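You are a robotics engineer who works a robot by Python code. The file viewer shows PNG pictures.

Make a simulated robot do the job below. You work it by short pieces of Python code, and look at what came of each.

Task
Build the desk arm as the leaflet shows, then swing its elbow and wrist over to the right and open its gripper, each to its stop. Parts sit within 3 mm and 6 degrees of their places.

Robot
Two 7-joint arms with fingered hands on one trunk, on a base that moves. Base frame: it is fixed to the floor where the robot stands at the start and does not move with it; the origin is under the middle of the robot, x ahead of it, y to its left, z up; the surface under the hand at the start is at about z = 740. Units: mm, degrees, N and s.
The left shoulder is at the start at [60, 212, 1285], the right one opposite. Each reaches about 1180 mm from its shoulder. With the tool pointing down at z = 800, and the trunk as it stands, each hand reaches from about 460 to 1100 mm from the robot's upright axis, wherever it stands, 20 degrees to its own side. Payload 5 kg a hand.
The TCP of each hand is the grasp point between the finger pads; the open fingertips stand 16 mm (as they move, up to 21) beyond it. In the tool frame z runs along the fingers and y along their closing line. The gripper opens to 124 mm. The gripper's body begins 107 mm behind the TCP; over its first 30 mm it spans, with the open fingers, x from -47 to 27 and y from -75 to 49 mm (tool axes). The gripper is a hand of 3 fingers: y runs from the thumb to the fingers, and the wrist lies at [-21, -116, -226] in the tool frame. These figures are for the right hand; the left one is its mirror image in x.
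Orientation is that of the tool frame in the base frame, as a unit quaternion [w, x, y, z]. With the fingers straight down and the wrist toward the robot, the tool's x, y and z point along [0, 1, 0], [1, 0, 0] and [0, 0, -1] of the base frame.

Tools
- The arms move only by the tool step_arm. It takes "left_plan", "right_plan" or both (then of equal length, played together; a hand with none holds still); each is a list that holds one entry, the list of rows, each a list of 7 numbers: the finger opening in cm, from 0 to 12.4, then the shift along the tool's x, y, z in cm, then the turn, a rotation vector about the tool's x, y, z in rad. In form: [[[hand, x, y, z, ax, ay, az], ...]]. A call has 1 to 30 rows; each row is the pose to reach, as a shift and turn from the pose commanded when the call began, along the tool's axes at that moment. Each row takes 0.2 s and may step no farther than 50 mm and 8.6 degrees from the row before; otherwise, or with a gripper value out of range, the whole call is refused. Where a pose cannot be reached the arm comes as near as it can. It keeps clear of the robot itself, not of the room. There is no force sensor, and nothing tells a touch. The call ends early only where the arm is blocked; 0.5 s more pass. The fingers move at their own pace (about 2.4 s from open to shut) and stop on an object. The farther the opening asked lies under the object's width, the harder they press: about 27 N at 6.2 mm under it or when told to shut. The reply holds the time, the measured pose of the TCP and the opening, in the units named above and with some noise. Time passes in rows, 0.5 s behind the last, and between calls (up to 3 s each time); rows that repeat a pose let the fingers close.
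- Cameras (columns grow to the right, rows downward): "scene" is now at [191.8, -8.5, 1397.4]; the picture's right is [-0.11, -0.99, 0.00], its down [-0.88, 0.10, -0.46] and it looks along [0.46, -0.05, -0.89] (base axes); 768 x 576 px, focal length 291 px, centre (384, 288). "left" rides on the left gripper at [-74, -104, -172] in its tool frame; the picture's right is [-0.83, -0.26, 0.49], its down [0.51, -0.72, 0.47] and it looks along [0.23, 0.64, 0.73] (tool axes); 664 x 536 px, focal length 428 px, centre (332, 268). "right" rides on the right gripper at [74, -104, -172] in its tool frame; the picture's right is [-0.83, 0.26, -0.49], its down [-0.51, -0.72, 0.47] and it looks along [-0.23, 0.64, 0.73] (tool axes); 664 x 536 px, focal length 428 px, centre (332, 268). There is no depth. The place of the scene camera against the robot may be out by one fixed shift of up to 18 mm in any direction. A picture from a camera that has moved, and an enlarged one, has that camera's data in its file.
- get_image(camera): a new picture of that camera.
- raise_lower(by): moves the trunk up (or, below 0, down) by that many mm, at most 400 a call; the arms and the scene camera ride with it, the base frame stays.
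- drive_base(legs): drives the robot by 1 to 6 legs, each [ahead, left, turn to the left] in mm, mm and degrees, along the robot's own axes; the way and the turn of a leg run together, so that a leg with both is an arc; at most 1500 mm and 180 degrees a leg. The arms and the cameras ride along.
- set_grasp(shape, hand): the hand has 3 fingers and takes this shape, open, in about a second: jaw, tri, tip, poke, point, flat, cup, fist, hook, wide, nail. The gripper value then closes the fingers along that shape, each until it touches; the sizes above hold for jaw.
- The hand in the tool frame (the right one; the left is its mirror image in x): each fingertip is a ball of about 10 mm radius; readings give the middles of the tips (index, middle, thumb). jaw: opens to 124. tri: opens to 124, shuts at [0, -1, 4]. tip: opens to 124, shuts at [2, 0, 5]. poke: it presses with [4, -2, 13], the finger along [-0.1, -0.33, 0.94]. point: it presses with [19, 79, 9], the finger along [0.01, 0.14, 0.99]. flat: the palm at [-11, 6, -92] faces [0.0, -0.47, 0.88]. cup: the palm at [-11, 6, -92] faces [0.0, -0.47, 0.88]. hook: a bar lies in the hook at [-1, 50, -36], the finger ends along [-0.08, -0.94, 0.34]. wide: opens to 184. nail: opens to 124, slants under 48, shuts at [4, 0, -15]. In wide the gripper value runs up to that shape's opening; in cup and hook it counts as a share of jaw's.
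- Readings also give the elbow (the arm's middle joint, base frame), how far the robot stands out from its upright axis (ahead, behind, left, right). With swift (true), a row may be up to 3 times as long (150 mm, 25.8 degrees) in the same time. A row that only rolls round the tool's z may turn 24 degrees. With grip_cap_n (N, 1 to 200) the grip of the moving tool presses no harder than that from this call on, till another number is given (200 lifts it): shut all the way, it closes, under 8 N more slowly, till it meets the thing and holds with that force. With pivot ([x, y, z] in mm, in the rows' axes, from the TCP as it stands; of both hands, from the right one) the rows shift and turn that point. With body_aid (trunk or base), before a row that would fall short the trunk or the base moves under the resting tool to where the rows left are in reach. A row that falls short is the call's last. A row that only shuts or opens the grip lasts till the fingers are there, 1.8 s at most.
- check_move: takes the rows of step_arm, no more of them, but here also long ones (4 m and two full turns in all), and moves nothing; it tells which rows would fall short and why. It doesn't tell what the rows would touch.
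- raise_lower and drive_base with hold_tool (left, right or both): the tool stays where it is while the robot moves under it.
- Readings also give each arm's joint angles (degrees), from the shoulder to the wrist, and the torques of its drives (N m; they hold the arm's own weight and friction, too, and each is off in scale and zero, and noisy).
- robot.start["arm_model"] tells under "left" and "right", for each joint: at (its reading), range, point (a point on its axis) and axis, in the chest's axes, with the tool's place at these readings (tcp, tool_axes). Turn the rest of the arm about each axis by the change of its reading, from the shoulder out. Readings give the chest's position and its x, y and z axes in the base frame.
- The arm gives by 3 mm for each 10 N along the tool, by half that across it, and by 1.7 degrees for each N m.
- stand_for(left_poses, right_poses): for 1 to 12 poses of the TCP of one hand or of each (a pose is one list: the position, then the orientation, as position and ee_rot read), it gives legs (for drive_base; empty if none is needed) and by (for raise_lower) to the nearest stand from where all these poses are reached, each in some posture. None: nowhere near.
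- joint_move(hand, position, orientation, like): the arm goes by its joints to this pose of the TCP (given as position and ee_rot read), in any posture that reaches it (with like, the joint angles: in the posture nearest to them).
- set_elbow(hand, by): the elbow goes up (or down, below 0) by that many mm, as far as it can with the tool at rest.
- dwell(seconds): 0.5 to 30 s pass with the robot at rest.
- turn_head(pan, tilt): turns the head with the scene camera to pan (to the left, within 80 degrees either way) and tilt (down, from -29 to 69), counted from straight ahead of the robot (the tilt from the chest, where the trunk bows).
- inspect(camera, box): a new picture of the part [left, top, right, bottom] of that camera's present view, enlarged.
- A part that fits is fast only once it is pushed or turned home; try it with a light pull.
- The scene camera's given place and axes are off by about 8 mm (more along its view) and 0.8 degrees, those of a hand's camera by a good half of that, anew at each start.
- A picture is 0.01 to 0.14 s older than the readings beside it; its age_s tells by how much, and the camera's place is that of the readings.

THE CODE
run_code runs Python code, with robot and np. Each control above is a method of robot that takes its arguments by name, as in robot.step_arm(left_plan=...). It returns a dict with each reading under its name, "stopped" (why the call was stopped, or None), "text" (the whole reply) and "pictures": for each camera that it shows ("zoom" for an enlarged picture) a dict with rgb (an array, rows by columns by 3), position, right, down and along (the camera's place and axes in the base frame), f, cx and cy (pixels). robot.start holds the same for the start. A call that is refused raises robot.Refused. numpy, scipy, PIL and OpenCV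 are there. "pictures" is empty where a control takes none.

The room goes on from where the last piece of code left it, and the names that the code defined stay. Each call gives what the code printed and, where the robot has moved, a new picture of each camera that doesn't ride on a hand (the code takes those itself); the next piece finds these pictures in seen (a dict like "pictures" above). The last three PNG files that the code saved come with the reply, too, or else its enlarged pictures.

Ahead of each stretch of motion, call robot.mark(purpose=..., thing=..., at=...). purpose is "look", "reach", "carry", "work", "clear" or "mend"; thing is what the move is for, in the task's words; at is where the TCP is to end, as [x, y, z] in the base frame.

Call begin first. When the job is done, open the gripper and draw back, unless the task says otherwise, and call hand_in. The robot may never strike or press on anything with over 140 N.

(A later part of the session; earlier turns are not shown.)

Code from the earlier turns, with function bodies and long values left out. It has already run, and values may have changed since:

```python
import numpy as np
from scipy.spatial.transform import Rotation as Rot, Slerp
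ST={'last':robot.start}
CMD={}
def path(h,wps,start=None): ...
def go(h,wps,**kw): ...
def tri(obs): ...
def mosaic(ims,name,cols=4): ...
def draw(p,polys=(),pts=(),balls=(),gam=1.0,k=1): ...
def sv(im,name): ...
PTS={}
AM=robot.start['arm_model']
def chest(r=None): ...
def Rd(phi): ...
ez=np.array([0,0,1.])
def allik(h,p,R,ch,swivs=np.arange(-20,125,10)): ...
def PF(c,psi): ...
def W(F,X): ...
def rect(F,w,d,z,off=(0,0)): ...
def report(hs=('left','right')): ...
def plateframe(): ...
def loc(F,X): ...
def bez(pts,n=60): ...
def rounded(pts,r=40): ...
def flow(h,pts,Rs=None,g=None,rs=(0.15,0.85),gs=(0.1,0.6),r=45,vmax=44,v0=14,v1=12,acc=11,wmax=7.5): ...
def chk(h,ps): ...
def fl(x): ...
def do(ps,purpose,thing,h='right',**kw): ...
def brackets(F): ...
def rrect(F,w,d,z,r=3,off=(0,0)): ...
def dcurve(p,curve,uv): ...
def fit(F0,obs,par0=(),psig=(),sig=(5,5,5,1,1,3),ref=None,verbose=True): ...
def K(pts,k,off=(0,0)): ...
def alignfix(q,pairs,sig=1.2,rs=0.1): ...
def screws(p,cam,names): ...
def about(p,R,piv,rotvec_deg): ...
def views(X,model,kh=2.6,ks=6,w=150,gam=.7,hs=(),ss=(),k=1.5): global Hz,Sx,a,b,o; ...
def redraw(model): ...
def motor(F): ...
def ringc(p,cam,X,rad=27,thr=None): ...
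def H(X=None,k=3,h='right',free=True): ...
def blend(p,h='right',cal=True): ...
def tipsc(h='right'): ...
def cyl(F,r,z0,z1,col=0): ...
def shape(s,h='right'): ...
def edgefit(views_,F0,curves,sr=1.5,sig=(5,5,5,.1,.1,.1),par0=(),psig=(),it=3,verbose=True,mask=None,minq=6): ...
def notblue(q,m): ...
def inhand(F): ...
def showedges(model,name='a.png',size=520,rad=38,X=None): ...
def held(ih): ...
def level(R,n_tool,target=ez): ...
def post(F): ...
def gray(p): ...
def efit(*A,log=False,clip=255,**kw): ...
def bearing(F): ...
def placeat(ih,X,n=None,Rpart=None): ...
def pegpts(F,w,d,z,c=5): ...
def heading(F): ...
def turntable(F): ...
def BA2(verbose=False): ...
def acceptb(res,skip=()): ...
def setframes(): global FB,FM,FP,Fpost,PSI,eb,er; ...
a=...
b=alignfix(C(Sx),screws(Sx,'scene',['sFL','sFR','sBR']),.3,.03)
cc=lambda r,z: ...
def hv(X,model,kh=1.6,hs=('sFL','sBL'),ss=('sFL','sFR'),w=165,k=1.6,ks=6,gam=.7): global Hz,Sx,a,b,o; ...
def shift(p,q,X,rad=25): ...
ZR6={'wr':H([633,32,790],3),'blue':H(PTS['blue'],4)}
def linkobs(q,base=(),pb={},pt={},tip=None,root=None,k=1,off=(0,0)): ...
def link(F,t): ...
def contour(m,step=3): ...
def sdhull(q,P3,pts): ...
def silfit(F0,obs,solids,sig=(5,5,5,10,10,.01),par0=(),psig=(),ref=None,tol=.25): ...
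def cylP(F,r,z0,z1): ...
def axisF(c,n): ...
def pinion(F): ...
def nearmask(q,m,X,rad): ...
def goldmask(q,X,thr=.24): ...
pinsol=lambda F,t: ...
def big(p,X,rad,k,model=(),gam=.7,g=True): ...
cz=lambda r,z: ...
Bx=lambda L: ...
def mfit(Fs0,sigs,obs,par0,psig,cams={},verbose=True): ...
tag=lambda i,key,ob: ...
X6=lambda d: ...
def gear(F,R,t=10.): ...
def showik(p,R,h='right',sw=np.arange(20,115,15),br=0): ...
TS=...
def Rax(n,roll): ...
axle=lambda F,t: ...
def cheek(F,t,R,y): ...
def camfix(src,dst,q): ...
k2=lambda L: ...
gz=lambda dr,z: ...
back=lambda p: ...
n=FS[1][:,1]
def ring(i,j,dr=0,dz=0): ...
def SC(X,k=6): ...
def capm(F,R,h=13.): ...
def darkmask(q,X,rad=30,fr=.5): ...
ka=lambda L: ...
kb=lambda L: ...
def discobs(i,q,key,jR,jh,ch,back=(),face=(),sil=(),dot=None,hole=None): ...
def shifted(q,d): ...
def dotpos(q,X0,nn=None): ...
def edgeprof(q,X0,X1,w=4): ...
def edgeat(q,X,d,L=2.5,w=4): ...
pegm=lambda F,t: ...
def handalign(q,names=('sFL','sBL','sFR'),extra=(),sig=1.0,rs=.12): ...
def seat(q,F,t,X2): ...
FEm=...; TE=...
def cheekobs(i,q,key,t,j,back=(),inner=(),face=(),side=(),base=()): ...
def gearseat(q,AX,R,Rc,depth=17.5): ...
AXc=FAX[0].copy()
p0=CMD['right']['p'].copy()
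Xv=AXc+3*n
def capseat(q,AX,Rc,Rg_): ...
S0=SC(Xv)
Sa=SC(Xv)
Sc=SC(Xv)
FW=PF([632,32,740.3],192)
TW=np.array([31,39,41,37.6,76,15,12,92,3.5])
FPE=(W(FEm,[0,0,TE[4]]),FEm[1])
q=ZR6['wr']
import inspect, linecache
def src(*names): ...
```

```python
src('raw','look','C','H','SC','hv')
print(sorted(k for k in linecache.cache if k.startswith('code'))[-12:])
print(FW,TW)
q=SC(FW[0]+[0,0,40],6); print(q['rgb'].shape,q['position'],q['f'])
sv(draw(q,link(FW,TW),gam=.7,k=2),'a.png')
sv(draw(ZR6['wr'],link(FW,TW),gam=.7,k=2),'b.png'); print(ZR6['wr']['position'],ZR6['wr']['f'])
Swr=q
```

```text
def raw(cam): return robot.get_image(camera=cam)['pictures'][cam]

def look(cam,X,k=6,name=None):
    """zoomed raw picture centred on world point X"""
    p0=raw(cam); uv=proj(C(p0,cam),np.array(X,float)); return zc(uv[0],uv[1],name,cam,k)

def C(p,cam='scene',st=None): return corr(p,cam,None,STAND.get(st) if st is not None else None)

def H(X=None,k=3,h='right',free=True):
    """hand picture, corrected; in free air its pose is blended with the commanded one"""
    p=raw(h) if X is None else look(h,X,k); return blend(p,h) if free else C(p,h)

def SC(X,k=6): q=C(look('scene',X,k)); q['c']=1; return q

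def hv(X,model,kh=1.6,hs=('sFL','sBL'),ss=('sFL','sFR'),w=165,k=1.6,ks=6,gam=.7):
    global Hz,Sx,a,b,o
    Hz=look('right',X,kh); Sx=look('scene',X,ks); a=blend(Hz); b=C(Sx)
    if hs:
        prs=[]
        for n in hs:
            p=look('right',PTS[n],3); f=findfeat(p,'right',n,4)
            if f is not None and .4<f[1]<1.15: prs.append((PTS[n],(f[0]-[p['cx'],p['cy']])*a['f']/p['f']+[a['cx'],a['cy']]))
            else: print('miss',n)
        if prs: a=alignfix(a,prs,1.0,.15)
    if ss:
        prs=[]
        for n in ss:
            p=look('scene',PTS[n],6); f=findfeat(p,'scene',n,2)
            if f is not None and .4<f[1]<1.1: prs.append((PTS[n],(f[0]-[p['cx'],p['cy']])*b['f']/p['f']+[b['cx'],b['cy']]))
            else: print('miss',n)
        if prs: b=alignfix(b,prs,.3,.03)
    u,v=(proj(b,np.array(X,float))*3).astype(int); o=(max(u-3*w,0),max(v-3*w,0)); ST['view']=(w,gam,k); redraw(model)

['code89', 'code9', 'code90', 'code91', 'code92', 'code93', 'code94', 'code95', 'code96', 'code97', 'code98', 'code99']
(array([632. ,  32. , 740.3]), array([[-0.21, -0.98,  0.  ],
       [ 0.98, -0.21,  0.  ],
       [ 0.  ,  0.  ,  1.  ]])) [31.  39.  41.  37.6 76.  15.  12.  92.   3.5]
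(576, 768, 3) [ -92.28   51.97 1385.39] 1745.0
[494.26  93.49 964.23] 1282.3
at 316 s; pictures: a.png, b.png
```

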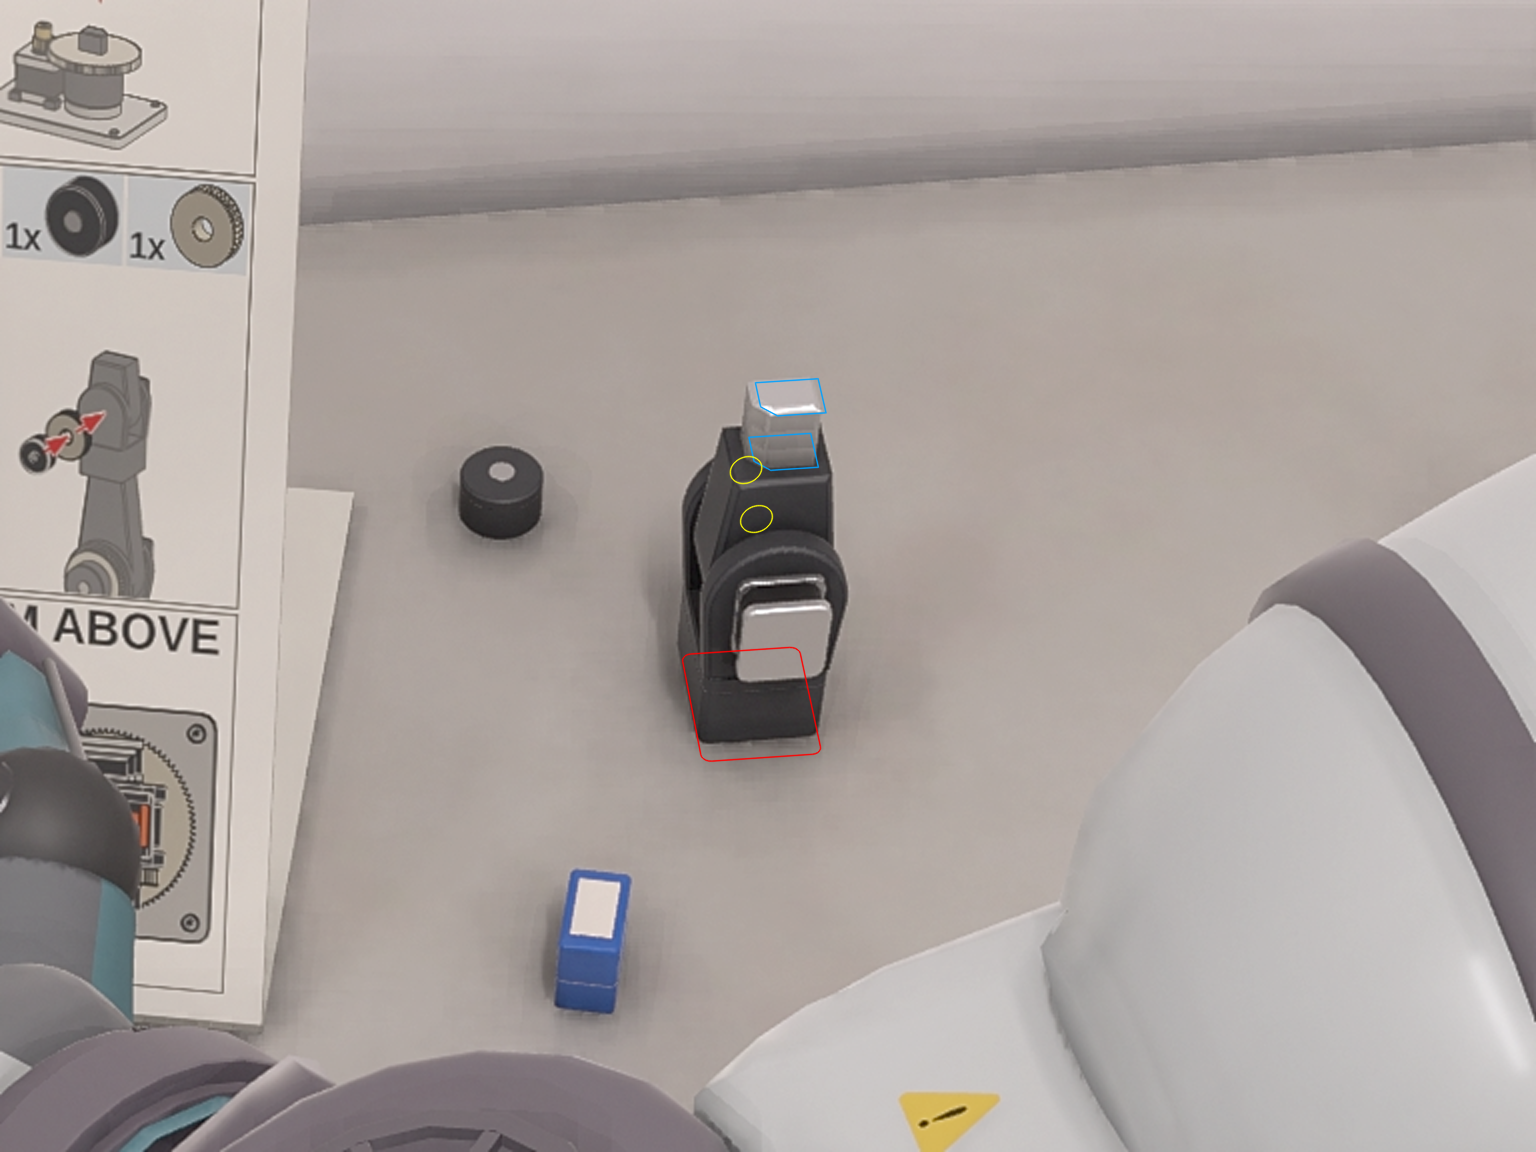

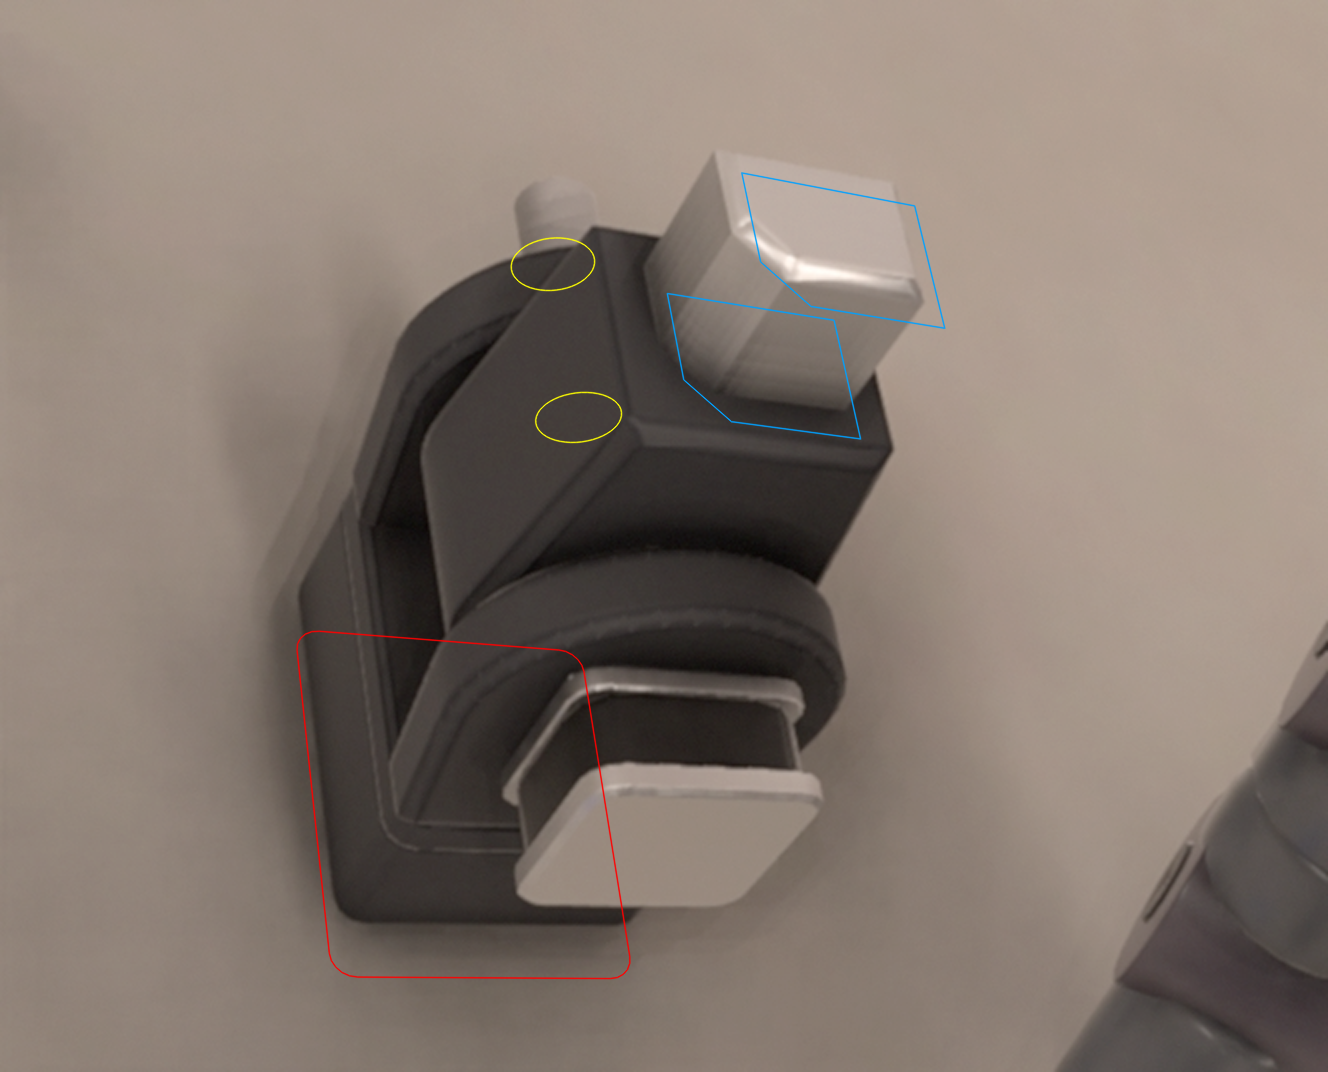

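```python
Hw0=ZR6['wr']
ob=tag(0,'h',linkobs(Hw0,base=[(301,605),(320,770),(337,903),(360,922),(500,922),(615,923)],pb={1:(645,266),3:(722,392),4:(848,408)},pt={1:(716,154),0:(893,184),4:(923,298),3:(790,280),2:(731,234)},tip=(556,202),k=2))
ob+=tag(0,'s',linkobs(Swr,base=[(703,740),(760,740),(810,737),(687,685),(680,650)],pb={4:(817,464)},pt={1:(747,383),0:(815,380),4:(823,411),3:(773,416),2:(753,407)},k=2))
Fs,TW=mfit([PF([634,33,740.3],192)],[[5,5,.2,.05,.05,5]],ob,[31,37,41,37,76,15,12,92,3.5],[3,3,3,2,4,2,2,4,1],cams=dict(h=.8,s=.3))
FW=Fs[0]
sv(draw(Swr,link(FW,TW),gam=.7,k=2)[300:820,560:960],'a.png'); sv(draw(Hw0,link(FW,TW),gam=.6,k=2),'b.png')
print(TS,TE)
```

```text
pose 0 [637.15  32.98 740.34] head -166.77 axis [ 0.01  0.01 57.3 ] sd [0.35 0.59 0.2  0.05 0.05 0.4 ]
par [30.79 37.54 43.55 37.56 72.51 16.02 11.86 87.84  4.03] sd [0.42 0.65 0.9  0.69 0.39 0.16 0.2  0.36 0.15]
cams {'h': array([ 0.1 ,  0.52, -0.71]), 's': array([-0.03, -0.06, -0.  ])}
res [-0.05 -0.02  0.11  0.04 -0.01  0.15  0.03  0.09 -0.6  -0.09 -0.02 -0.1  -0.24 -0.12  0.12  0.08  0.25  0.47 -0.05  0.23  0.12 -0.12 -0.01  0.01 -0.61 -0.2
  0.12  0.19 -0.04 -0.29 -0.1   0.29  0.24 -0.17 -0.37  0.04  0.28  0.06 -0.02  0.15 -0.32]
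[ 43.15  39.36  53.15  37.9  115.03  21.73  16.05 130.98   4.77] [ 37.42  39.22  47.24  37.65 113.41  17.94  13.76 129.1    4.08]
at 316 s; pictures: a.png, b.png
```

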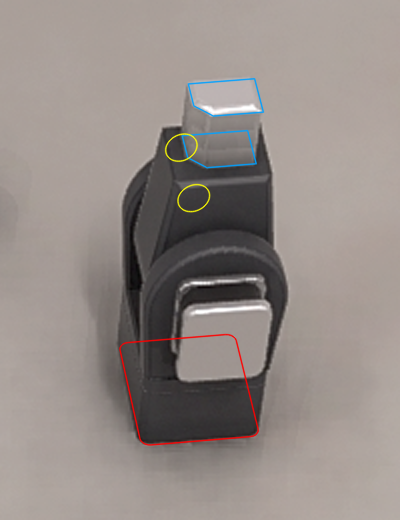

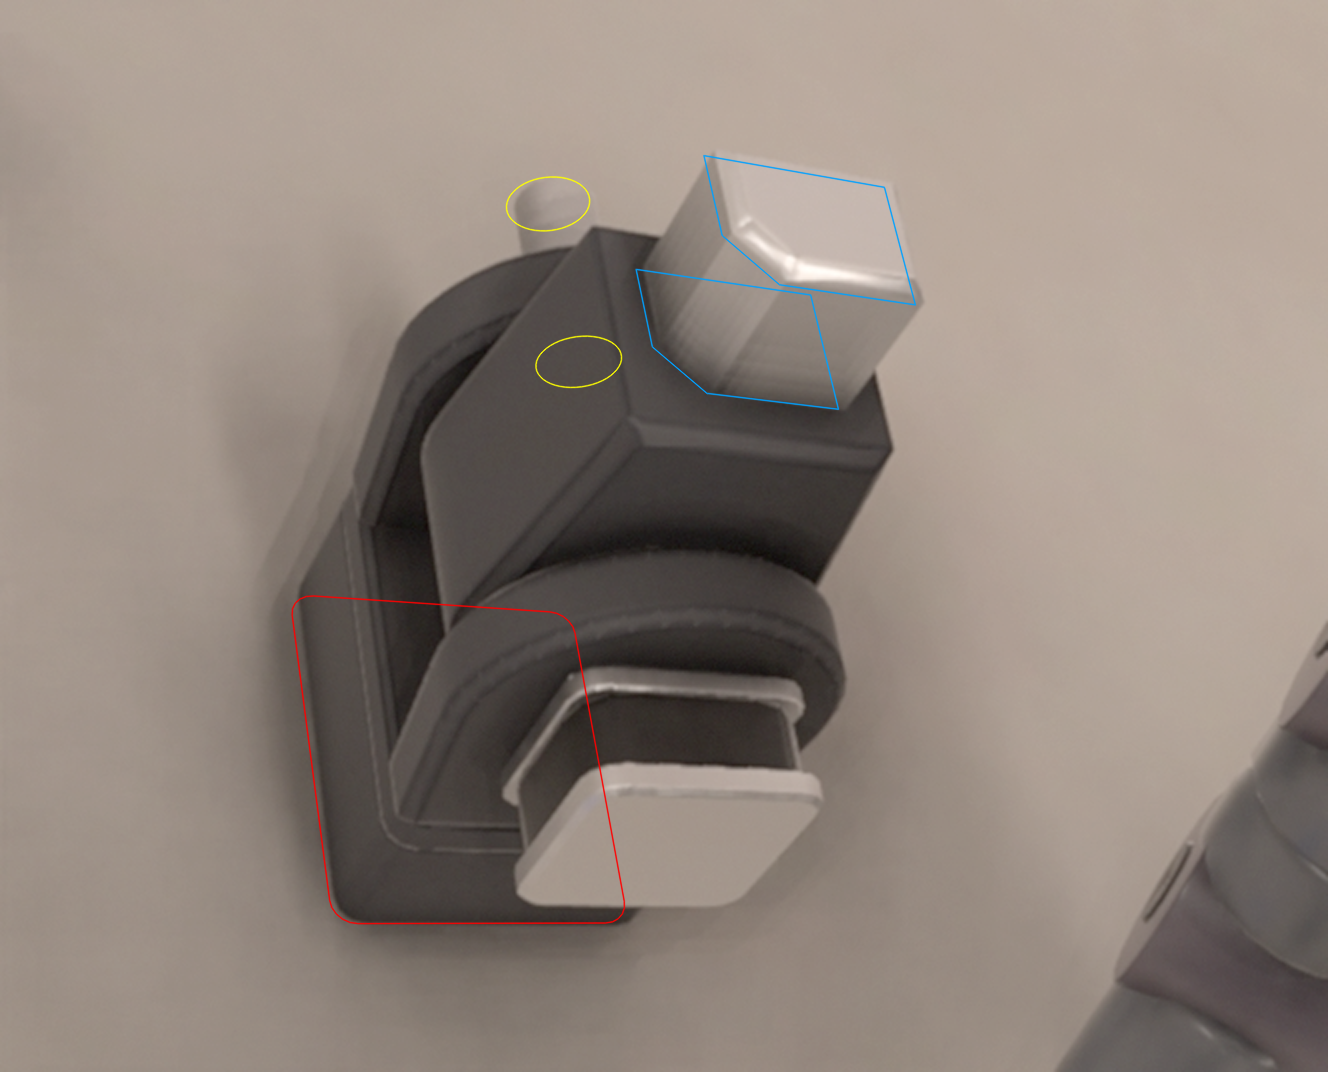

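```python
ch=chest(); print(ch[0],ch[1])
print(AM['right']['rng'])
hw=heading(FW)
def Ry_(a): return Rot.from_rotvec([0,np.radians(a),0]).as_matrix()
def Rx_(a): return Rot.from_rotvec([np.radians(a),0,0]).as_matrix()
FPW=(FPE[0],FPE[1])
def bb(p,R,br=0):
    s=[o for o in allik('right',p,R,ch,np.arange(0,135,7)) if br==0 or o[1][5]*br>0]
    if not s: return None
    o=max(s,key=lambda o:o[2]); return o[0],round(o[2]),np.round(o[1]).astype(int).tolist()
for dphi in (90,-90):
    for al in (-45,-30,-15,0,15,30,45):
        R=Rd(hw+dphi)@Ry_(al); p=W(FW,[0,0,18])
        Rl=FW[1].T@R; pl=FPE[0]+FPE[1]@[0,0,18]
        print(dphi,al,'pick',bb(p,R,-1),bb(p,R,1),'| place',bb(pl,FPE[1]@Rl,-1),bb(pl,FPE[1]@Rl,1))
for dphi in (180,):
    for al in (-30,-15,0,15,30):
        R=Rd(hw+dphi)@Ry_(al); p=W(FW,[0,0,74])
        Rl=FW[1].T@R; pl=FPE[0]+FPE[1]@[0,0,74]
        print(dphi,al,'pick',bb(p,R,-1),bb(p,R,1),'| place',bb(pl,FPE[1]@Rl,-1),bb(pl,FPE[1]@Rl,1))
print(ST['last']['right_joint angles'])
```

```text
[-238.5   19.7 1291.8] [[ 0.9  -0.23  0.38]
 [ 0.21  0.97  0.09]
 [-0.39 -0.    0.92]]
[[ -66.  170.]
 [ -23.  147.]
 [-147.  147.]
 [   2.  144.]
 [-164.  164.]
 [-115.  115.]
 [-172.  172.]]
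90 -45 pick None None | place (np.int64(14), 22, [52, 4, -22, 122, 31, -90, -63]) (np.int64(35), 22, [60, 20, -35, 122, -141, 79, 132])
90 -30 pick None None | place (np.int64(42), 29, [70, 23, -40, 115, 54, -83, -38]) (np.int64(42), 29, [70, 23, -40, 115, -126, 83, 142])
90 -15 pick None None | place (np.int64(63), 37, [88, 32, -59, 107, 76, -72, -28]) (np.int64(42), 26, [74, 21, -40, 107, -114, 89, 146])
90 0 pick (np.int64(112), 29, [102, 10, -115, 44, 72, -86, 132]) (np.int64(112), 29, [102, 10, -115, 44, -108, 86, -48]) | place (np.int64(77), 47, [101, 33, -75, 97, 99, -67, -30]) (np.int64(112), 32, [130, 30, -115, 97, -51, 42, 137])
90 15 pick (np.int64(91), 25, [93, 19, -95, 60, 44, -90, 145]) (np.int64(105), 31, [100, 18, -110, 60, -125, 84, -30]) | place (np.int64(84), 45, [107, 30, -84, 86, 117, -70, -34]) (np.int64(105), 36, [123, 28, -107, 86, -43, 58, 136])
90 30 pick (np.int64(21), 26, [57, 5, -27, 70, -26, -89, 121]) (np.int64(112), 29, [102, 20, -118, 70, -133, 79, -10]) | place (np.int64(84), 36, [106, 25, -84, 75, 128, -79, -34]) (np.int64(105), 36, [119, 24, -107, 75, -33, 70, 136])
90 45 pick (np.int64(28), 33, [54, 10, -34, 74, -30, -82, 136]) (np.int64(14), 23, [50, 3, -22, 74, 141, 77, -51]) | place (np.int64(84), 26, [104, 21, -85, 64, 137, -89, -33]) (np.int64(112), 33, [119, 18, -114, 64, -18, 81, 134])
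-90 -45 pick (np.int64(77), 63, [74, 40, -68, 73, 95, -26, -97]) (np.int64(84), 64, [79, 41, -77, 73, -78, 21, 81]) | place (np.int64(133), -9, [126, -7, -130, 51, 128, -124, 121]) (np.int64(133), -9, [126, -7, -130, 51, -52, 124, -59])
-90 -30 pick (np.int64(77), 59, [79, 36, -70, 65, 100, -41, -92]) (np.int64(84), 60, [84, 37, -79, 65, -73, 37, 87]) | place (np.int64(133), 3, [132, -3, -128, 65, 125, -112, 134]) (np.int64(133), 3, [132, -3, -128, 65, -55, 112, -46])
-90 -15 pick (np.int64(63), 50, [79, 28, -57, 52, 93, -62, -89]) (np.int64(63), 50, [79, 28, -57, 52, -87, 62, 91]) | place (np.int64(133), 13, [136, -1, -127, 77, 119, -102, 147]) (np.int64(133), 13, [136, -1, -127, 77, -61, 102, -33])
-90 0 pick (np.int64(0), 23, [81, 5, 3, 25, 37, -89, -99]) (np.int64(7), 23, [82, 7, -4, 25, -136, 88, 83]) | place (np.int64(133), 10, [139, 1, -126, 88, 110, -95, 162]) (np.int64(133), 20, [139, 1, -126, 88, -70, 95, -18])
-90 15 pick None None | place (np.int64(98), -5, [117, 11, -98, 97, 77, -119, 177]) (np.int64(133), 22, [141, 2, -125, 97, -80, 92, -2])
-90 30 pick None None | place (np.int64(133), 6, [141, 2, -125, 104, 88, -92, -166]) (np.int64(133), 22, [141, 2, -125, 104, -92, 92, 14])
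-90 45 pick None None | place (np.int64(133), 18, [139, 0, -127, 109, 76, -97, -150]) (np.int64(133), 18, [139, 0, -127, 109, -104, 97, 30])
180 -30 pick (np.int64(98), 43, [100, 26, -102, 74, 34, -72, 57]) (np.int64(112), 27, [108, 23, -117, 74, -137, 67, -115]) | place (np.int64(91), 22, [115, 25, -91, 78, 138, -93, -135]) (np.int64(112), 29, [129, 22, -113, 78, -25, 86, 33])
180 -15 pick (np.int64(91), 52, [96, 32, -93, 77, 38, -63, 57]) (np.int64(112), 30, [110, 29, -117, 77, -132, 54, -111]) | place (np.int64(105), 20, [125, 18, -104, 74, 142, -95, -131]) (np.int64(119), 24, [133, 15, -118, 74, -28, 91, 41])
180 0 pick (np.int64(84), 60, [90, 37, -83, 78, 44, -54, 54]) (np.int64(105), 36, [105, 36, -109, 78, -128, 44, -114]) | place (np.int64(119), 16, [132, 9, -116, 70, 145, -99, -128]) (np.int64(133), 18, [138, 5, -129, 70, -24, 95, 45])
180 15 pick (np.int64(84), 63, [87, 40, -80, 76, 56, -42, 50]) (np.int64(98), 45, [98, 40, -99, 76, -119, 34, -122]) | place (np.int64(133), 10, [136, 0, -128, 64, 149, -105, -126]) (np.int64(133), 10, [136, 0, -128, 64, -31, 105, 54])
180 30 pick (np.int64(84), 65, [84, 42, -78, 73, 76, -31, 38]) (np.int64(105), 34, [100, 42, -106, 73, -91, 18, -138]) | place (np.int64(133), 0, [132, -6, -127, 58, 143, -115, -118]) (np.int64(133), 0, [132, -6, -127, 58, -37, 115, 62])
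[99.6, 36.4, -111.9, 126.7, -18.4, -59.5, -13.4]
at 316 s; pictures: none, as the robot has not moved
```

```python
ch0=chest()
for dz in (0,85):
    ch=(ch0[0]+[0,0,dz],ch0[1]); print('dz',dz)
    for al in (-20,-10,0):
        R=Rd(hw+180)@Ry_(al); Rl=FW[1].T@R
        print(' wrist link',al,'pick',bb(W(FW,[0,0,74]),R,-1),'place',bb(FPE[0]+[0,0,74],FPE[1]@Rl,-1),'hover',bb(FPE[0]+[0,0,104],FPE[1]@Rl,-1))
    for z in (1135,1165,1215,1245):
        for ph in (13,103):
            print(' down',z,ph,bb([380,213,z],Rd(ph),-1),bb([380,213,z],Rd(ph),1))
    print(' gS',bb([348,205,1076],Rax(n,62),-1),bb([300,195,1076],Rax(n,62),-1))
    print(' blue',bb([348,205,1125],Rax(n,0),-1),bb([348,205,1125],Rax(n,90),-1))
    print(' or',bb([768,-236,790],Rd(-48),-1),bb([768,-236,790],Rd(42),-1),'gS',bb([607,-325,736],Rd(30),-1),'capS',bb([694,103,736],Rd(30),-1))
ch=ch0
print(robot.start['text'][:1500])
```

```text
dz 0
 wrist link -20 pick (np.int64(91), 48, [96, 30, -94, 76, 35, -67, 56]) place (np.int64(105), 20, [125, 20, -105, 76, 144, -93, -135]) hover (np.int64(105), 19, [127, 20, -104, 75, 145, -94, -134])
 wrist link -10 pick (np.int64(91), 55, [96, 34, -92, 78, 41, -59, 57]) place (np.int64(112), 19, [129, 15, -111, 73, 145, -96, -131]) hover (np.int64(112), 18, [131, 15, -110, 72, 146, -97, -131])
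 wrist link 0 pick (np.int64(84), 60, [90, 37, -83, 78, 44, -54, 54]) place (np.int64(119), 16, [132, 9, -116, 70, 145, -99, -128]) hover (np.int64(119), 14, [133, 9, -116, 69, 146, -101, -128])
 down 1135 13 (np.int64(105), 31, [132, 28, -102, 113, 67, -78, 89]) (np.int64(105), 31, [132, 28, -102, 113, -113, 78, -91])
 down 1135 103 (np.int64(84), 48, [113, 33, -81, 96, 108, -66, -29]) (np.int64(112), 33, [137, 31, -114, 96, -46, 47, 138])
 down 1165 13 (np.int64(105), 32, [134, 28, -100, 112, 70, -79, 88]) (np.int64(105), 32, [134, 28, -100, 112, -110, 79, -92])
 down 1165 103 (np.int64(91), 48, [121, 33, -89, 95, 116, -62, -31]) (np.int64(112), 31, [139, 30, -113, 95, -44, 49, 138])
 down 1215 13 (np.int64(105), 33, [137, 28, -98, 110, 74, -81, 85]) (np.int64(105), 33, [137, 28, -98, 110, -106, 81, -95])
 down 1215 103 (np.int64(91), 45, [125, 33, -88, 94, 119, -65, -30]) (np.int64(105), 29, [136, 32, -104, 94, -49, 57, 143])
 down 1245 13 (np.int64(105), 31, [139, 28, -97, 109, 77, -82, 83]) (np.int64(105), 31, [139, 28, -97, 109, -103, 82, -97])
 down 1245 103 (np.int64(84), 43, [121, 32, -79, 92, 115, -72, -28]) (np.int64(105), 29, [138, 31, -103, 92, -47, 59, 143])
 gS (np.int64(0), 10, [31, -4, -24, 134, 9, -70, -119]) (np.int64(0), 4, [27, -2, -28, 140, 6, -71, -116])
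 blue (np.int64(98), 16, [117, 22, -100, 128, 37, -97, -72]) (np.int64(0), 9, [30, -3, -21, 135, 19, -54, -101])
 or (np.int64(21), 38, [76, 17, -13, 40, -12, -72, 61]) (np.int64(0), 15, [86, 21, 10, 17, 33, -61, -62]) gS (np.int64(77), 69, [59, 56, -45, 71, 75, -42, -16]) capS (np.int64(91), 45, [92, 22, -92, 49, 68, -34, 21])
dz 85
 wrist link -20 pick (np.int64(84), 50, [86, 27, -86, 69, 27, -63, 54]) place (np.int64(105), 24, [119, 20, -106, 76, 140, -88, -138]) hover (np.int64(105), 23, [121, 20, -106, 76, 141, -90, -137])
 wrist link -10 pick (np.int64(91), 54, [90, 31, -93, 70, 36, -53, 59]) place (np.int64(112), 23, [123, 15, -113, 73, 141, -91, -133]) hover (np.int64(112), 22, [125, 15, -112, 73, 142, -93, -133])
 wrist link 0 pick (np.int64(84), 56, [84, 33, -83, 71, 40, -48, 54]) place (np.int64(119), 21, [126, 9, -118, 70, 142, -94, -130]) hover (np.int64(119), 19, [128, 9, -118, 70, 143, -96, -129])
 down 1135 13 (np.int64(98), 30, [120, 28, -99, 114, 56, -81, 90]) (np.int64(98), 30, [120, 28, -99, 114, -124, 81, -90])
 down 1135 103 (np.int64(77), 47, [101, 33, -75, 97, 99, -67, -29]) (np.int64(112), 32, [131, 30, -115, 97, -51, 42, 137])
 down 1165 13 (np.int64(98), 30, [122, 29, -97, 114, 59, -82, 89]) (np.int64(98), 30, [122, 29, -97, 114, -121, 82, -91])
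 down 1165 103 (np.int64(84), 47, [109, 34, -82, 97, 105, -63, -30]) (np.int64(112), 32, [133, 30, -115, 97, -49, 44, 137])
 down 1215 13 (np.int64(98), 31, [125, 29, -95, 113, 63, -84, 87]) (np.int64(98), 31, [125, 29, -95, 113, -117, 84, -93])
 down 1215 103 (np.int64(84), 48, [113, 33, -81, 96, 108, -66, -29]) (np.int64(112), 33, [136, 31, -114, 96, -46, 47, 138])
 down 1245 13 (np.int64(105), 32, [133, 28, -101, 112, 69, -79, 88]) (np.int64(105), 32, [133, 28, -101, 112, -111, 79, -92])
 down 1245 103 (np.int64(91), 48, [121, 33, -89, 96, 115, -62, -31]) (np.int64(112), 32, [138, 30, -113, 96, -45, 49, 138])
 gS (np.int64(0), 15, [24, 0, -24, 129, 10, -57, -121]) (np.int64(0), 9, [19, 2, -28, 135, 6, -57, -118])
 blue (np.int64(98), 18, [112, 21, -107, 126, 28, -95, -69]) (np.int64(0), 14, [23, 0, -21, 130, 23, -42, -108])
 or (np.int64(0), 19, [79, 10, 7, 21, -33, -57, 62]) None gS (np.int64(49), 59, [48, 39, -15, 61, 60, -50, -32]) capS (np.int64(42), 32, [74, 9, -42, 34, 41, -40, -4])
clock: 0.0
left_position: [658.5, 216.9, 990.7]
left_ee_rot: [0.0, 0.707, 0.707, 0.0]
left_gripper_width: 123.6
left_shape: jaw
left_fingertips: [[-8.8, 70.3, 3.6], [15.8, 71.1, 4.9], [-0.1, -71.9, 1.9]]
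left_joint angles: [49.8, 31.0, -16.8, 125.1, 26.5, -103.1, 30.9]
left_joint torques: [31.45, 10.07, 13.1, 7.36, -0.43, 1.06, 0.17]
left_elbow: [279.8, 449.0, 930.4]
right_position: [600.2, -241.1, 1040.2]
right_ee_rot: [-0.001, 0.707, 0.707, 0.0]
right_gripper_width: 123.4
right_shape: jaw
right_fingertips: [[9.5, 70.9, 4.5], [-15.8, 72.4, 4.6], [0.8, -72.0, 1.6]]
right_joint angles: [67.2, 60.0, -39.9, 133.8, -132.2, 90.9, -123.8]
right_joint torques: [25.97, 14.69, 15.62, 2.78, -0.94, -0.83, 0.16]
right_elbow: [261.3, -614.2, 1115.8]
trunk travel left (down, up): [-475.0, 88.0]
robot x, y, heading: [1.7, -0.4, -0.2]
stands out: [754.0, 260.0, 538.0, 706.0]
chest position: [41.7, 1.0, 1292.4]
chest axes: [[0.9209, 0.0, -0.3898], [0.0, 1.0, 0.0], [0.3898, 0.0, 0.9209]]
head pan, tilt: [-6.4, 62.7]
at 316 s; pictures: none, as the robot has not moved
```

```python
for nm,uh,us in [('flange top',(692,672),(783,577)),('outer plate top',(712,790),(788,606)),('outer plate bottom',(630,906),(780,682)),('beam top near left',(637,430),(737,482)),('beam top near right',(892,452),(831,475)),('beam top far left',(592,228),(722,429))]:
    X,e=tri([(Hw0,uh[0]/2,uh[1]/2),(Swr,us[0]/2,us[1]/2)]); print(nm,loc(FW,X),e)
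m=link(FW,TW)+[(cheek(FW,TW,15.5,-17.2),1),(cheek(FW,TW,15.5,-10.5),1),(cheek(FW,TW,15.5,17.2),1),(rrect(FW,30.8,37.5,22,2.5),4),(rect(FW,22,19,72.5),4)]
sv(draw(Hw0,m,gam=.6,k=2),'b.png')
print(CMD['right'],p0,n)
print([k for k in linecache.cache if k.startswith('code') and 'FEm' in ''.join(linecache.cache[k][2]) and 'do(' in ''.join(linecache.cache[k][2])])
```

```text
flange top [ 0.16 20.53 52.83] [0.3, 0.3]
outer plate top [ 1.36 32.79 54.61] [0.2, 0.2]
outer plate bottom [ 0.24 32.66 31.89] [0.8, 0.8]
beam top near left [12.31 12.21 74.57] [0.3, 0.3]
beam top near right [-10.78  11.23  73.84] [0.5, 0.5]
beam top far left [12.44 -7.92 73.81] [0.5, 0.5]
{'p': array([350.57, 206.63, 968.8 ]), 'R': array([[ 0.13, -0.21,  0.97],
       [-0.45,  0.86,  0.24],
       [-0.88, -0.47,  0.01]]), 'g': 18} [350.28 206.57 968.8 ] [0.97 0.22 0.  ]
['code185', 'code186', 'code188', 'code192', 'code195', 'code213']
at 316 s; pictures: b.png
```

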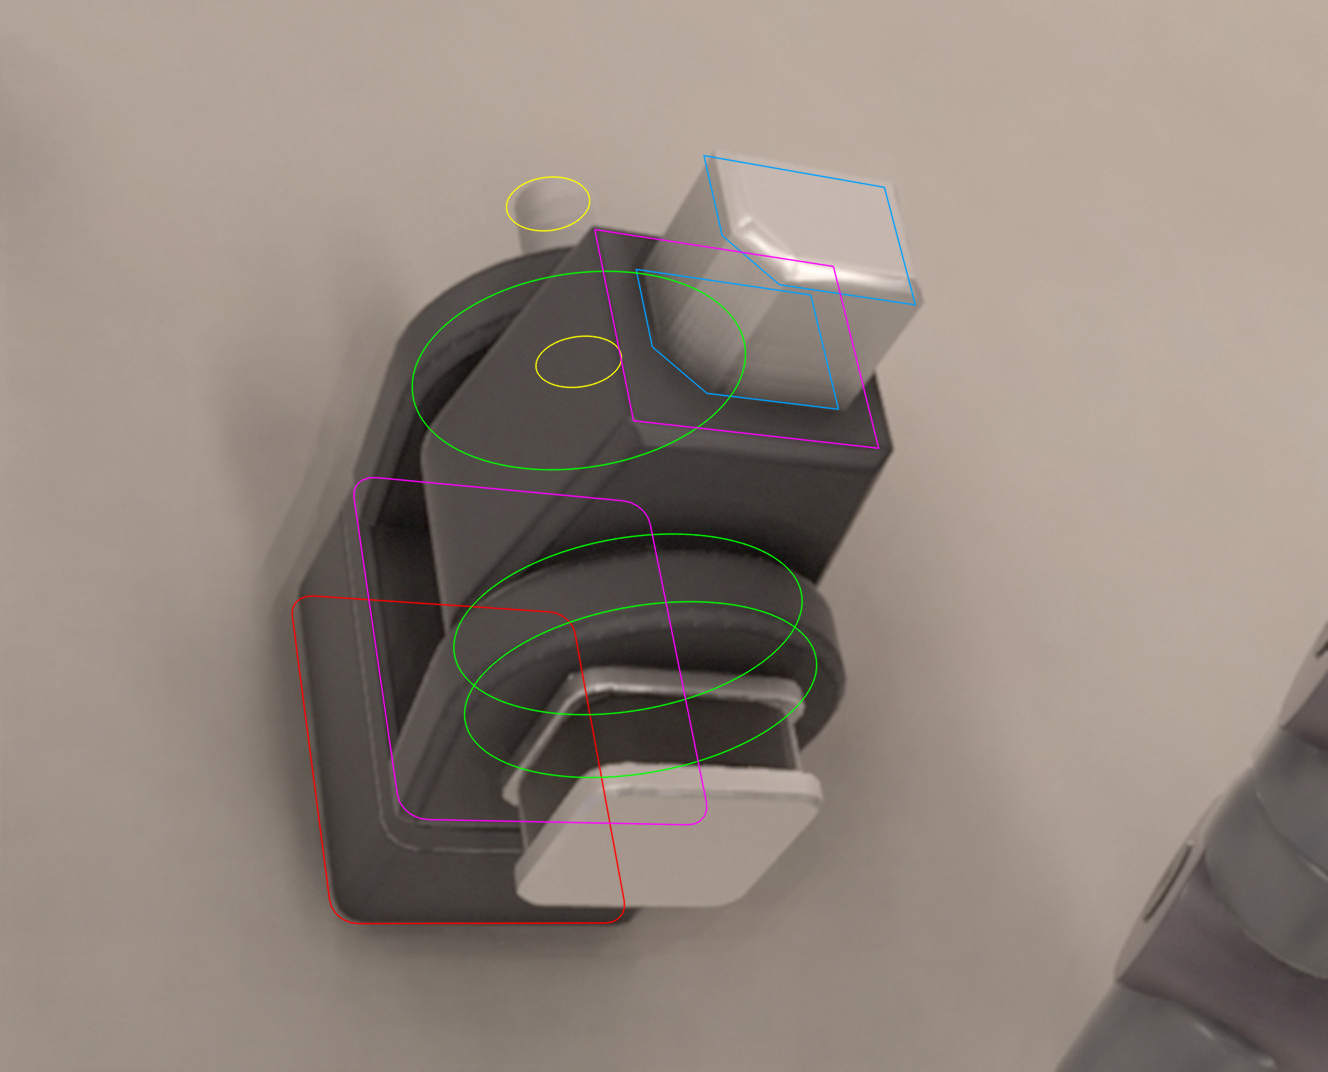

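```python
pn=p0+3.5*n
robot.mark(purpose='clear',thing='middle cap',at=fl(pn-52*n))
go('right',[dict(p=pn,n=1)],quiet=True)
go('right',[dict(g=42,n=2),dict(p=pn-12*n,n=1),dict(p=pn-52*n,v=20)],grip_cap_n=200,quiet=True)
r=shape('tri')
Sel=SC(W(FEm,[0,-20,80]),4)
Rg=Rd(heading(FW)+180); pg=W(FW,[0,0,74.5]); ph=pg+[0,0,9]
ps=flow('right',[[300,110,965],[470,25,935],pg+[0,0,75],ph],Rs=[Rg],g=42,gs=(.05,.6),rs=(.15,.82),r=55,v0=14,v1=7,vmax=42,acc=9)
for p,R,g in ps: print(np.round(p),'wrist',np.round(p+R@[-21,-116,-226]),'cam',np.round(p+R@[74,-104,-172]),'index',np.round(p+R@[0,80,-20]),g)
chk('right',ps)
sv(draw(Sel,[],gam=.7,k=1.5),'a.png')
```

```text
120.5 [[10.8, 68.4, 4.9], [-13.2, 65.2, 6.0], [1.4, -70.5, 3.0]] 320.3
[302. 178. 968.] wrist [ 105.   33. 1038.] cam [167.  13. 949.] index [266. 242. 930.] 124.0
[302. 152. 967.] wrist [ 104.    7. 1036.] cam [166. -13. 948.] index [265. 216. 929.] 42
[307. 121. 964.] wrist [ 109.  -23. 1034.] cam [171. -43. 945.] index [271. 185. 927.] 42
[317. 107. 962.] wrist [ 112.  -26. 1036.] cam [166. -44. 942.] index [284. 176. 932.] 42
[330.  96. 960.] wrist [ 120.  -26. 1039.] cam [166. -41. 940.] index [301. 169. 936.] 42
[345.  87. 957.] wrist [ 132.  -22. 1043.] cam [170. -34. 940.] index [321. 165. 940.] 42
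[360.  80. 954.] wrist [ 144.  -19. 1047.] cam [175. -26. 942.] index [342. 160. 944.] 42
[376.  72. 952.] wrist [ 159.  -15. 1053.] cam [181. -18. 945.] index [363. 154. 948.] 42
[391.  64. 949.] wrist [ 175.  -12. 1059.] cam [190.  -9. 951.] index [386. 147. 952.] 42
[407.  57. 946.] wrist [ 192.  -10. 1066.] cam [201.  -0. 957.] index [408. 139. 955.] 42
[422.  49. 943.] wrist [ 211.   -9. 1074.] cam [213.   8. 965.] index [431. 130. 957.] 42
[438.  42. 941.] wrist [ 231.   -8. 1081.] cam [228.  16. 974.] index [454. 121. 959.] 42
[454.  36. 937.] wrist [ 253.   -8. 1089.] cam [245.  25. 984.] index [478. 112. 960.] 42
[470.  32. 934.] wrist [ 277.   -7. 1095.] cam [265.  34. 994.] index [502. 104. 959.] 42
[487.  29. 930.] wrist [ 302.   -5. 1102.] cam [ 287.   43. 1004.] index [526.  96. 958.] 42
[504.  28. 926.] wrist [ 328.   -4. 1108.] cam [ 311.   52. 1015.] index [550.  89. 955.] 42
[521.  27. 921.] wrist [ 355.   -3. 1113.] cam [ 336.   60. 1025.] index [574.  83. 951.] 42
[538.  28. 917.] wrist [ 383.   -3. 1117.] cam [ 364.   68. 1035.] index [597.  77. 947.] 42
[554.  29. 912.] wrist [ 411.   -4. 1120.] cam [ 392.   74. 1045.] index [620.  71. 941.] 42
[571.  30. 908.] wrist [ 439.   -6. 1123.] cam [ 423.   78. 1054.] index [641.  64. 934.] 42
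[588.  31. 903.] wrist [ 468.  -10. 1124.] cam [ 454.   80. 1062.] index [662.  57. 927.] 42
[605.  31. 899.] wrist [ 496.  -15. 1124.] cam [ 486.   80. 1070.] index [683.  50. 919.] 42
[631.  33. 880.] wrist [ 523.  -14. 1106.] cam [ 513.   81. 1052.] index [709.  51. 900.] 42
[637.  33. 854.] wrist [ 529.  -14. 1080.] cam [ 519.   81. 1026.] index [715.  51. 874.] 42
[637.  33. 835.] wrist [ 529.  -14. 1061.] cam [ 519.   81. 1007.] index [715.  51. 855.] 42
[637.  33. 824.] wrist [ 529.  -14. 1050.] cam [519.  81. 996.] index [715.  51. 844.] 42
every row is in reach
at 320 s; pictures: scene, a.png
```

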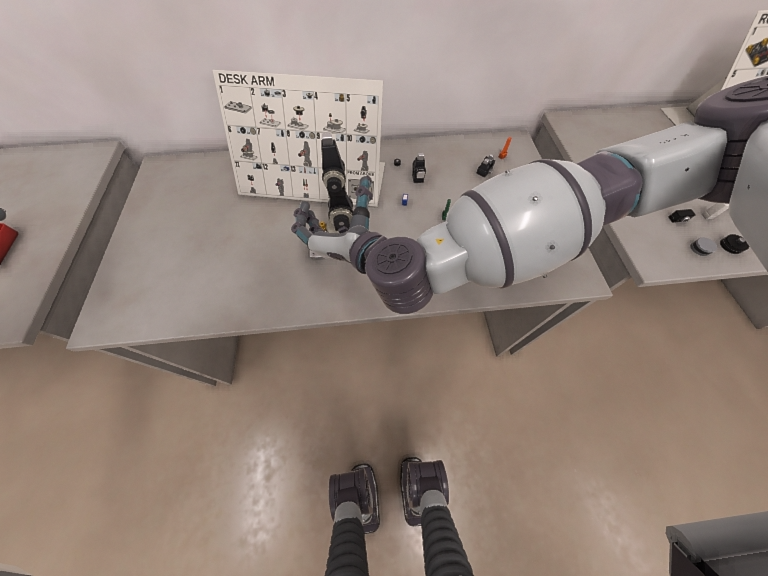

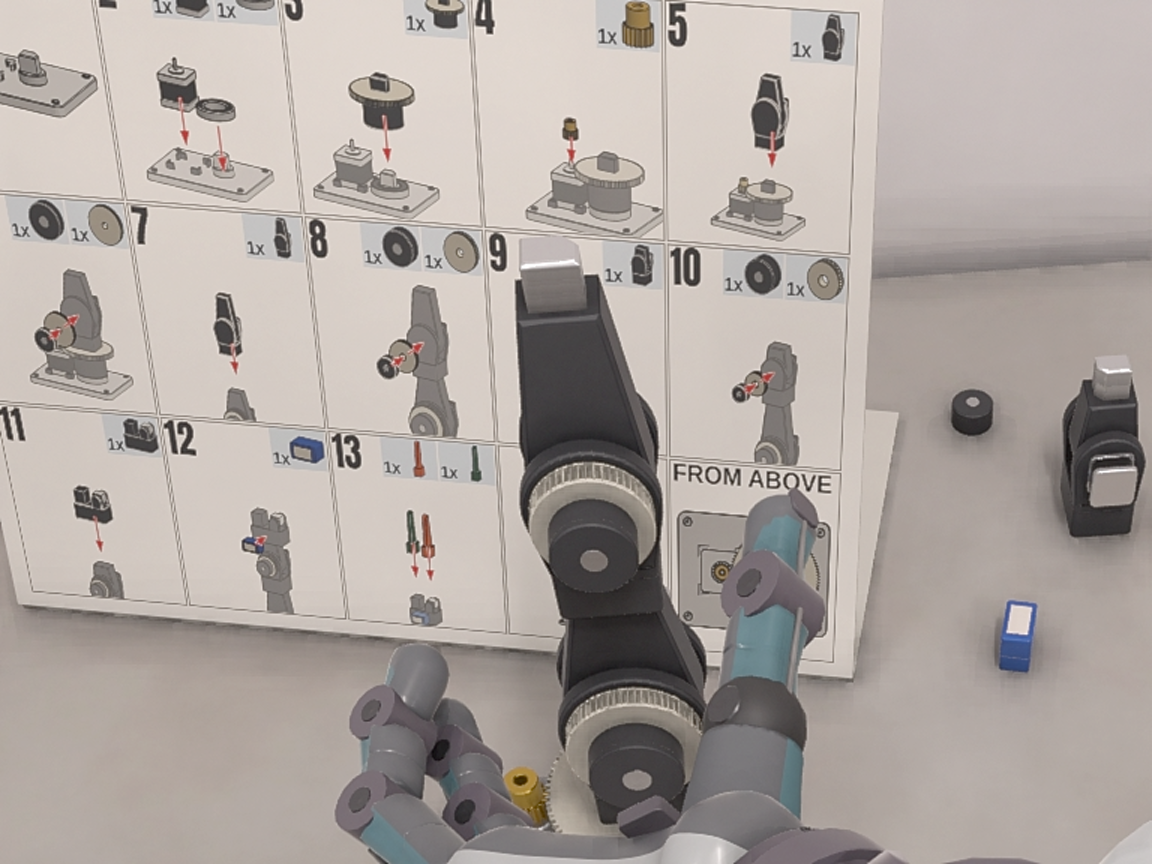

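```python
do(ps,'reach','wrist link'); print(ST['last']['right_fingertips'])
hv(W(FW,[0,0,50]),link(FW,TW),kh=1.8,hs=(),ss=(),w=120,gam=.6)
A0,B0=a,b
Hcs=H(PTS['capS'],3); Hbl=H(PTS['blue'],3)
```

```text
every row is in reach
right tcp [637.79  34.83 823.57] err [ 0.63  1.84 -0.26] (read [0.44 0.41 0.26] ) aerr [ 0.09 -0.12 -0.3 ] w 42.5 q [ 86.  36. -75.  78.  42. -57.  50.]
[[11.6, 31.0, 4.8], [-13.4, 31.0, 5.0], [0.2, -31.2, 3.2]]
at 326 s; pictures: scene, a.png, b.png
```

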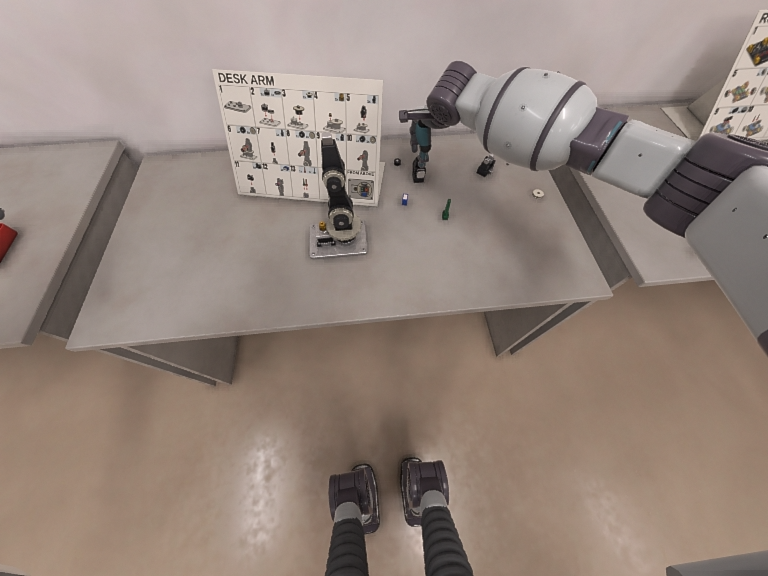

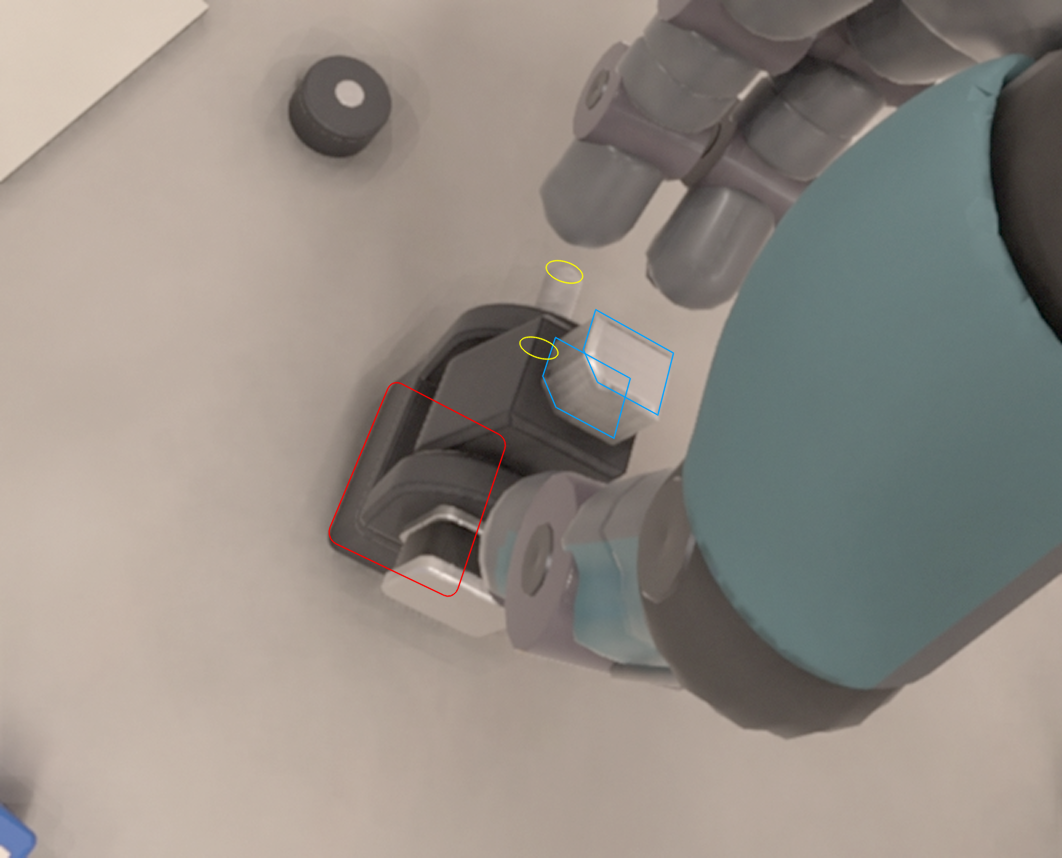

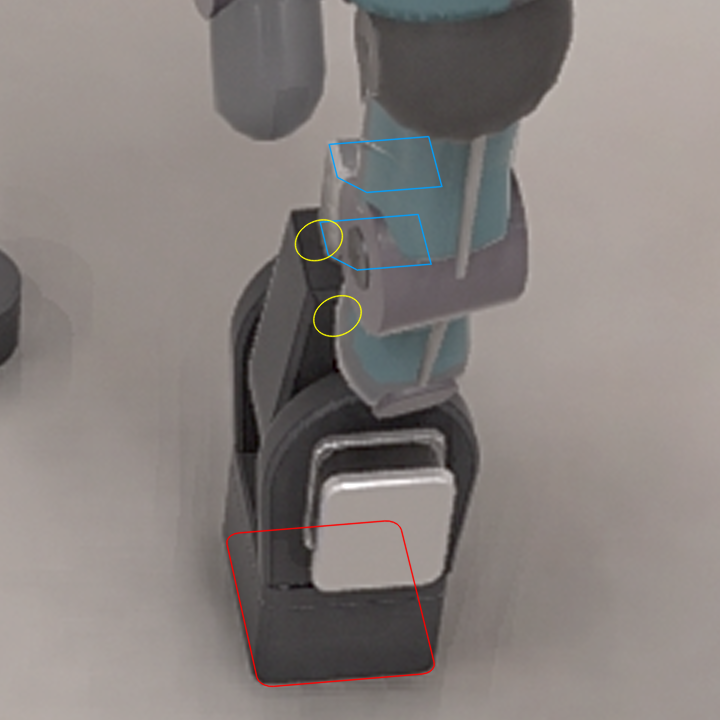

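```python
pg2=pg+.6*Rg[:,0]-.6*Rg[:,1]
do(path('right',[dict(p=pg2,g=33,n=2),dict(g=25,n=1),dict(g=19,n=1),dict(g=10,n=2)]),'reach','wrist link'); print(ST['last']['right_fingertips'])
ih=inhand((FW[0]-.6*Rg[:,1],FW[1]))
do(path('right',[dict(p=pg2+[0,0,5],n=1),dict(p=pg2+[0,0,25],v=10)]),'carry','wrist link'); print(ST['last']['right_fingertips'])
Fh=held(ih)
hv(W(Fh,[0,0,45]),link(Fh,TW),kh=1.8,hs=(),ss=(),w=120,gam=.55)
```

```text
every row is in reach
right tcp [637.01  34.47 814.33] err [ 0.57  1.04 -0.51] (read [-0.34  1.27 -0.54] ) aerr [ 0.17 -0.18 -0.24] w 21.8 q [ 85.  36. -75.  78.  41. -57.  51.]
[[11.9, 18.8, 3.7], [-13.1, 19.7, 4.7], [0.9, -17.3, 1.6]]
every row is in reach
right tcp [635.28  32.79 838.91] err [-1.16 -0.64 -0.92] (read [-1.24 -2.03 -0.44] ) aerr [ 0.11 -0.05 -0.29] w 19.3 q [ 87.  37. -76.  80.  42. -58.  50.]
[[12.5, 18.5, 4.8], [-12.0, 18.1, 4.1], [0.6, -16.9, 3.3]]
at 329 s; pictures: scene, a.png, b.png
```

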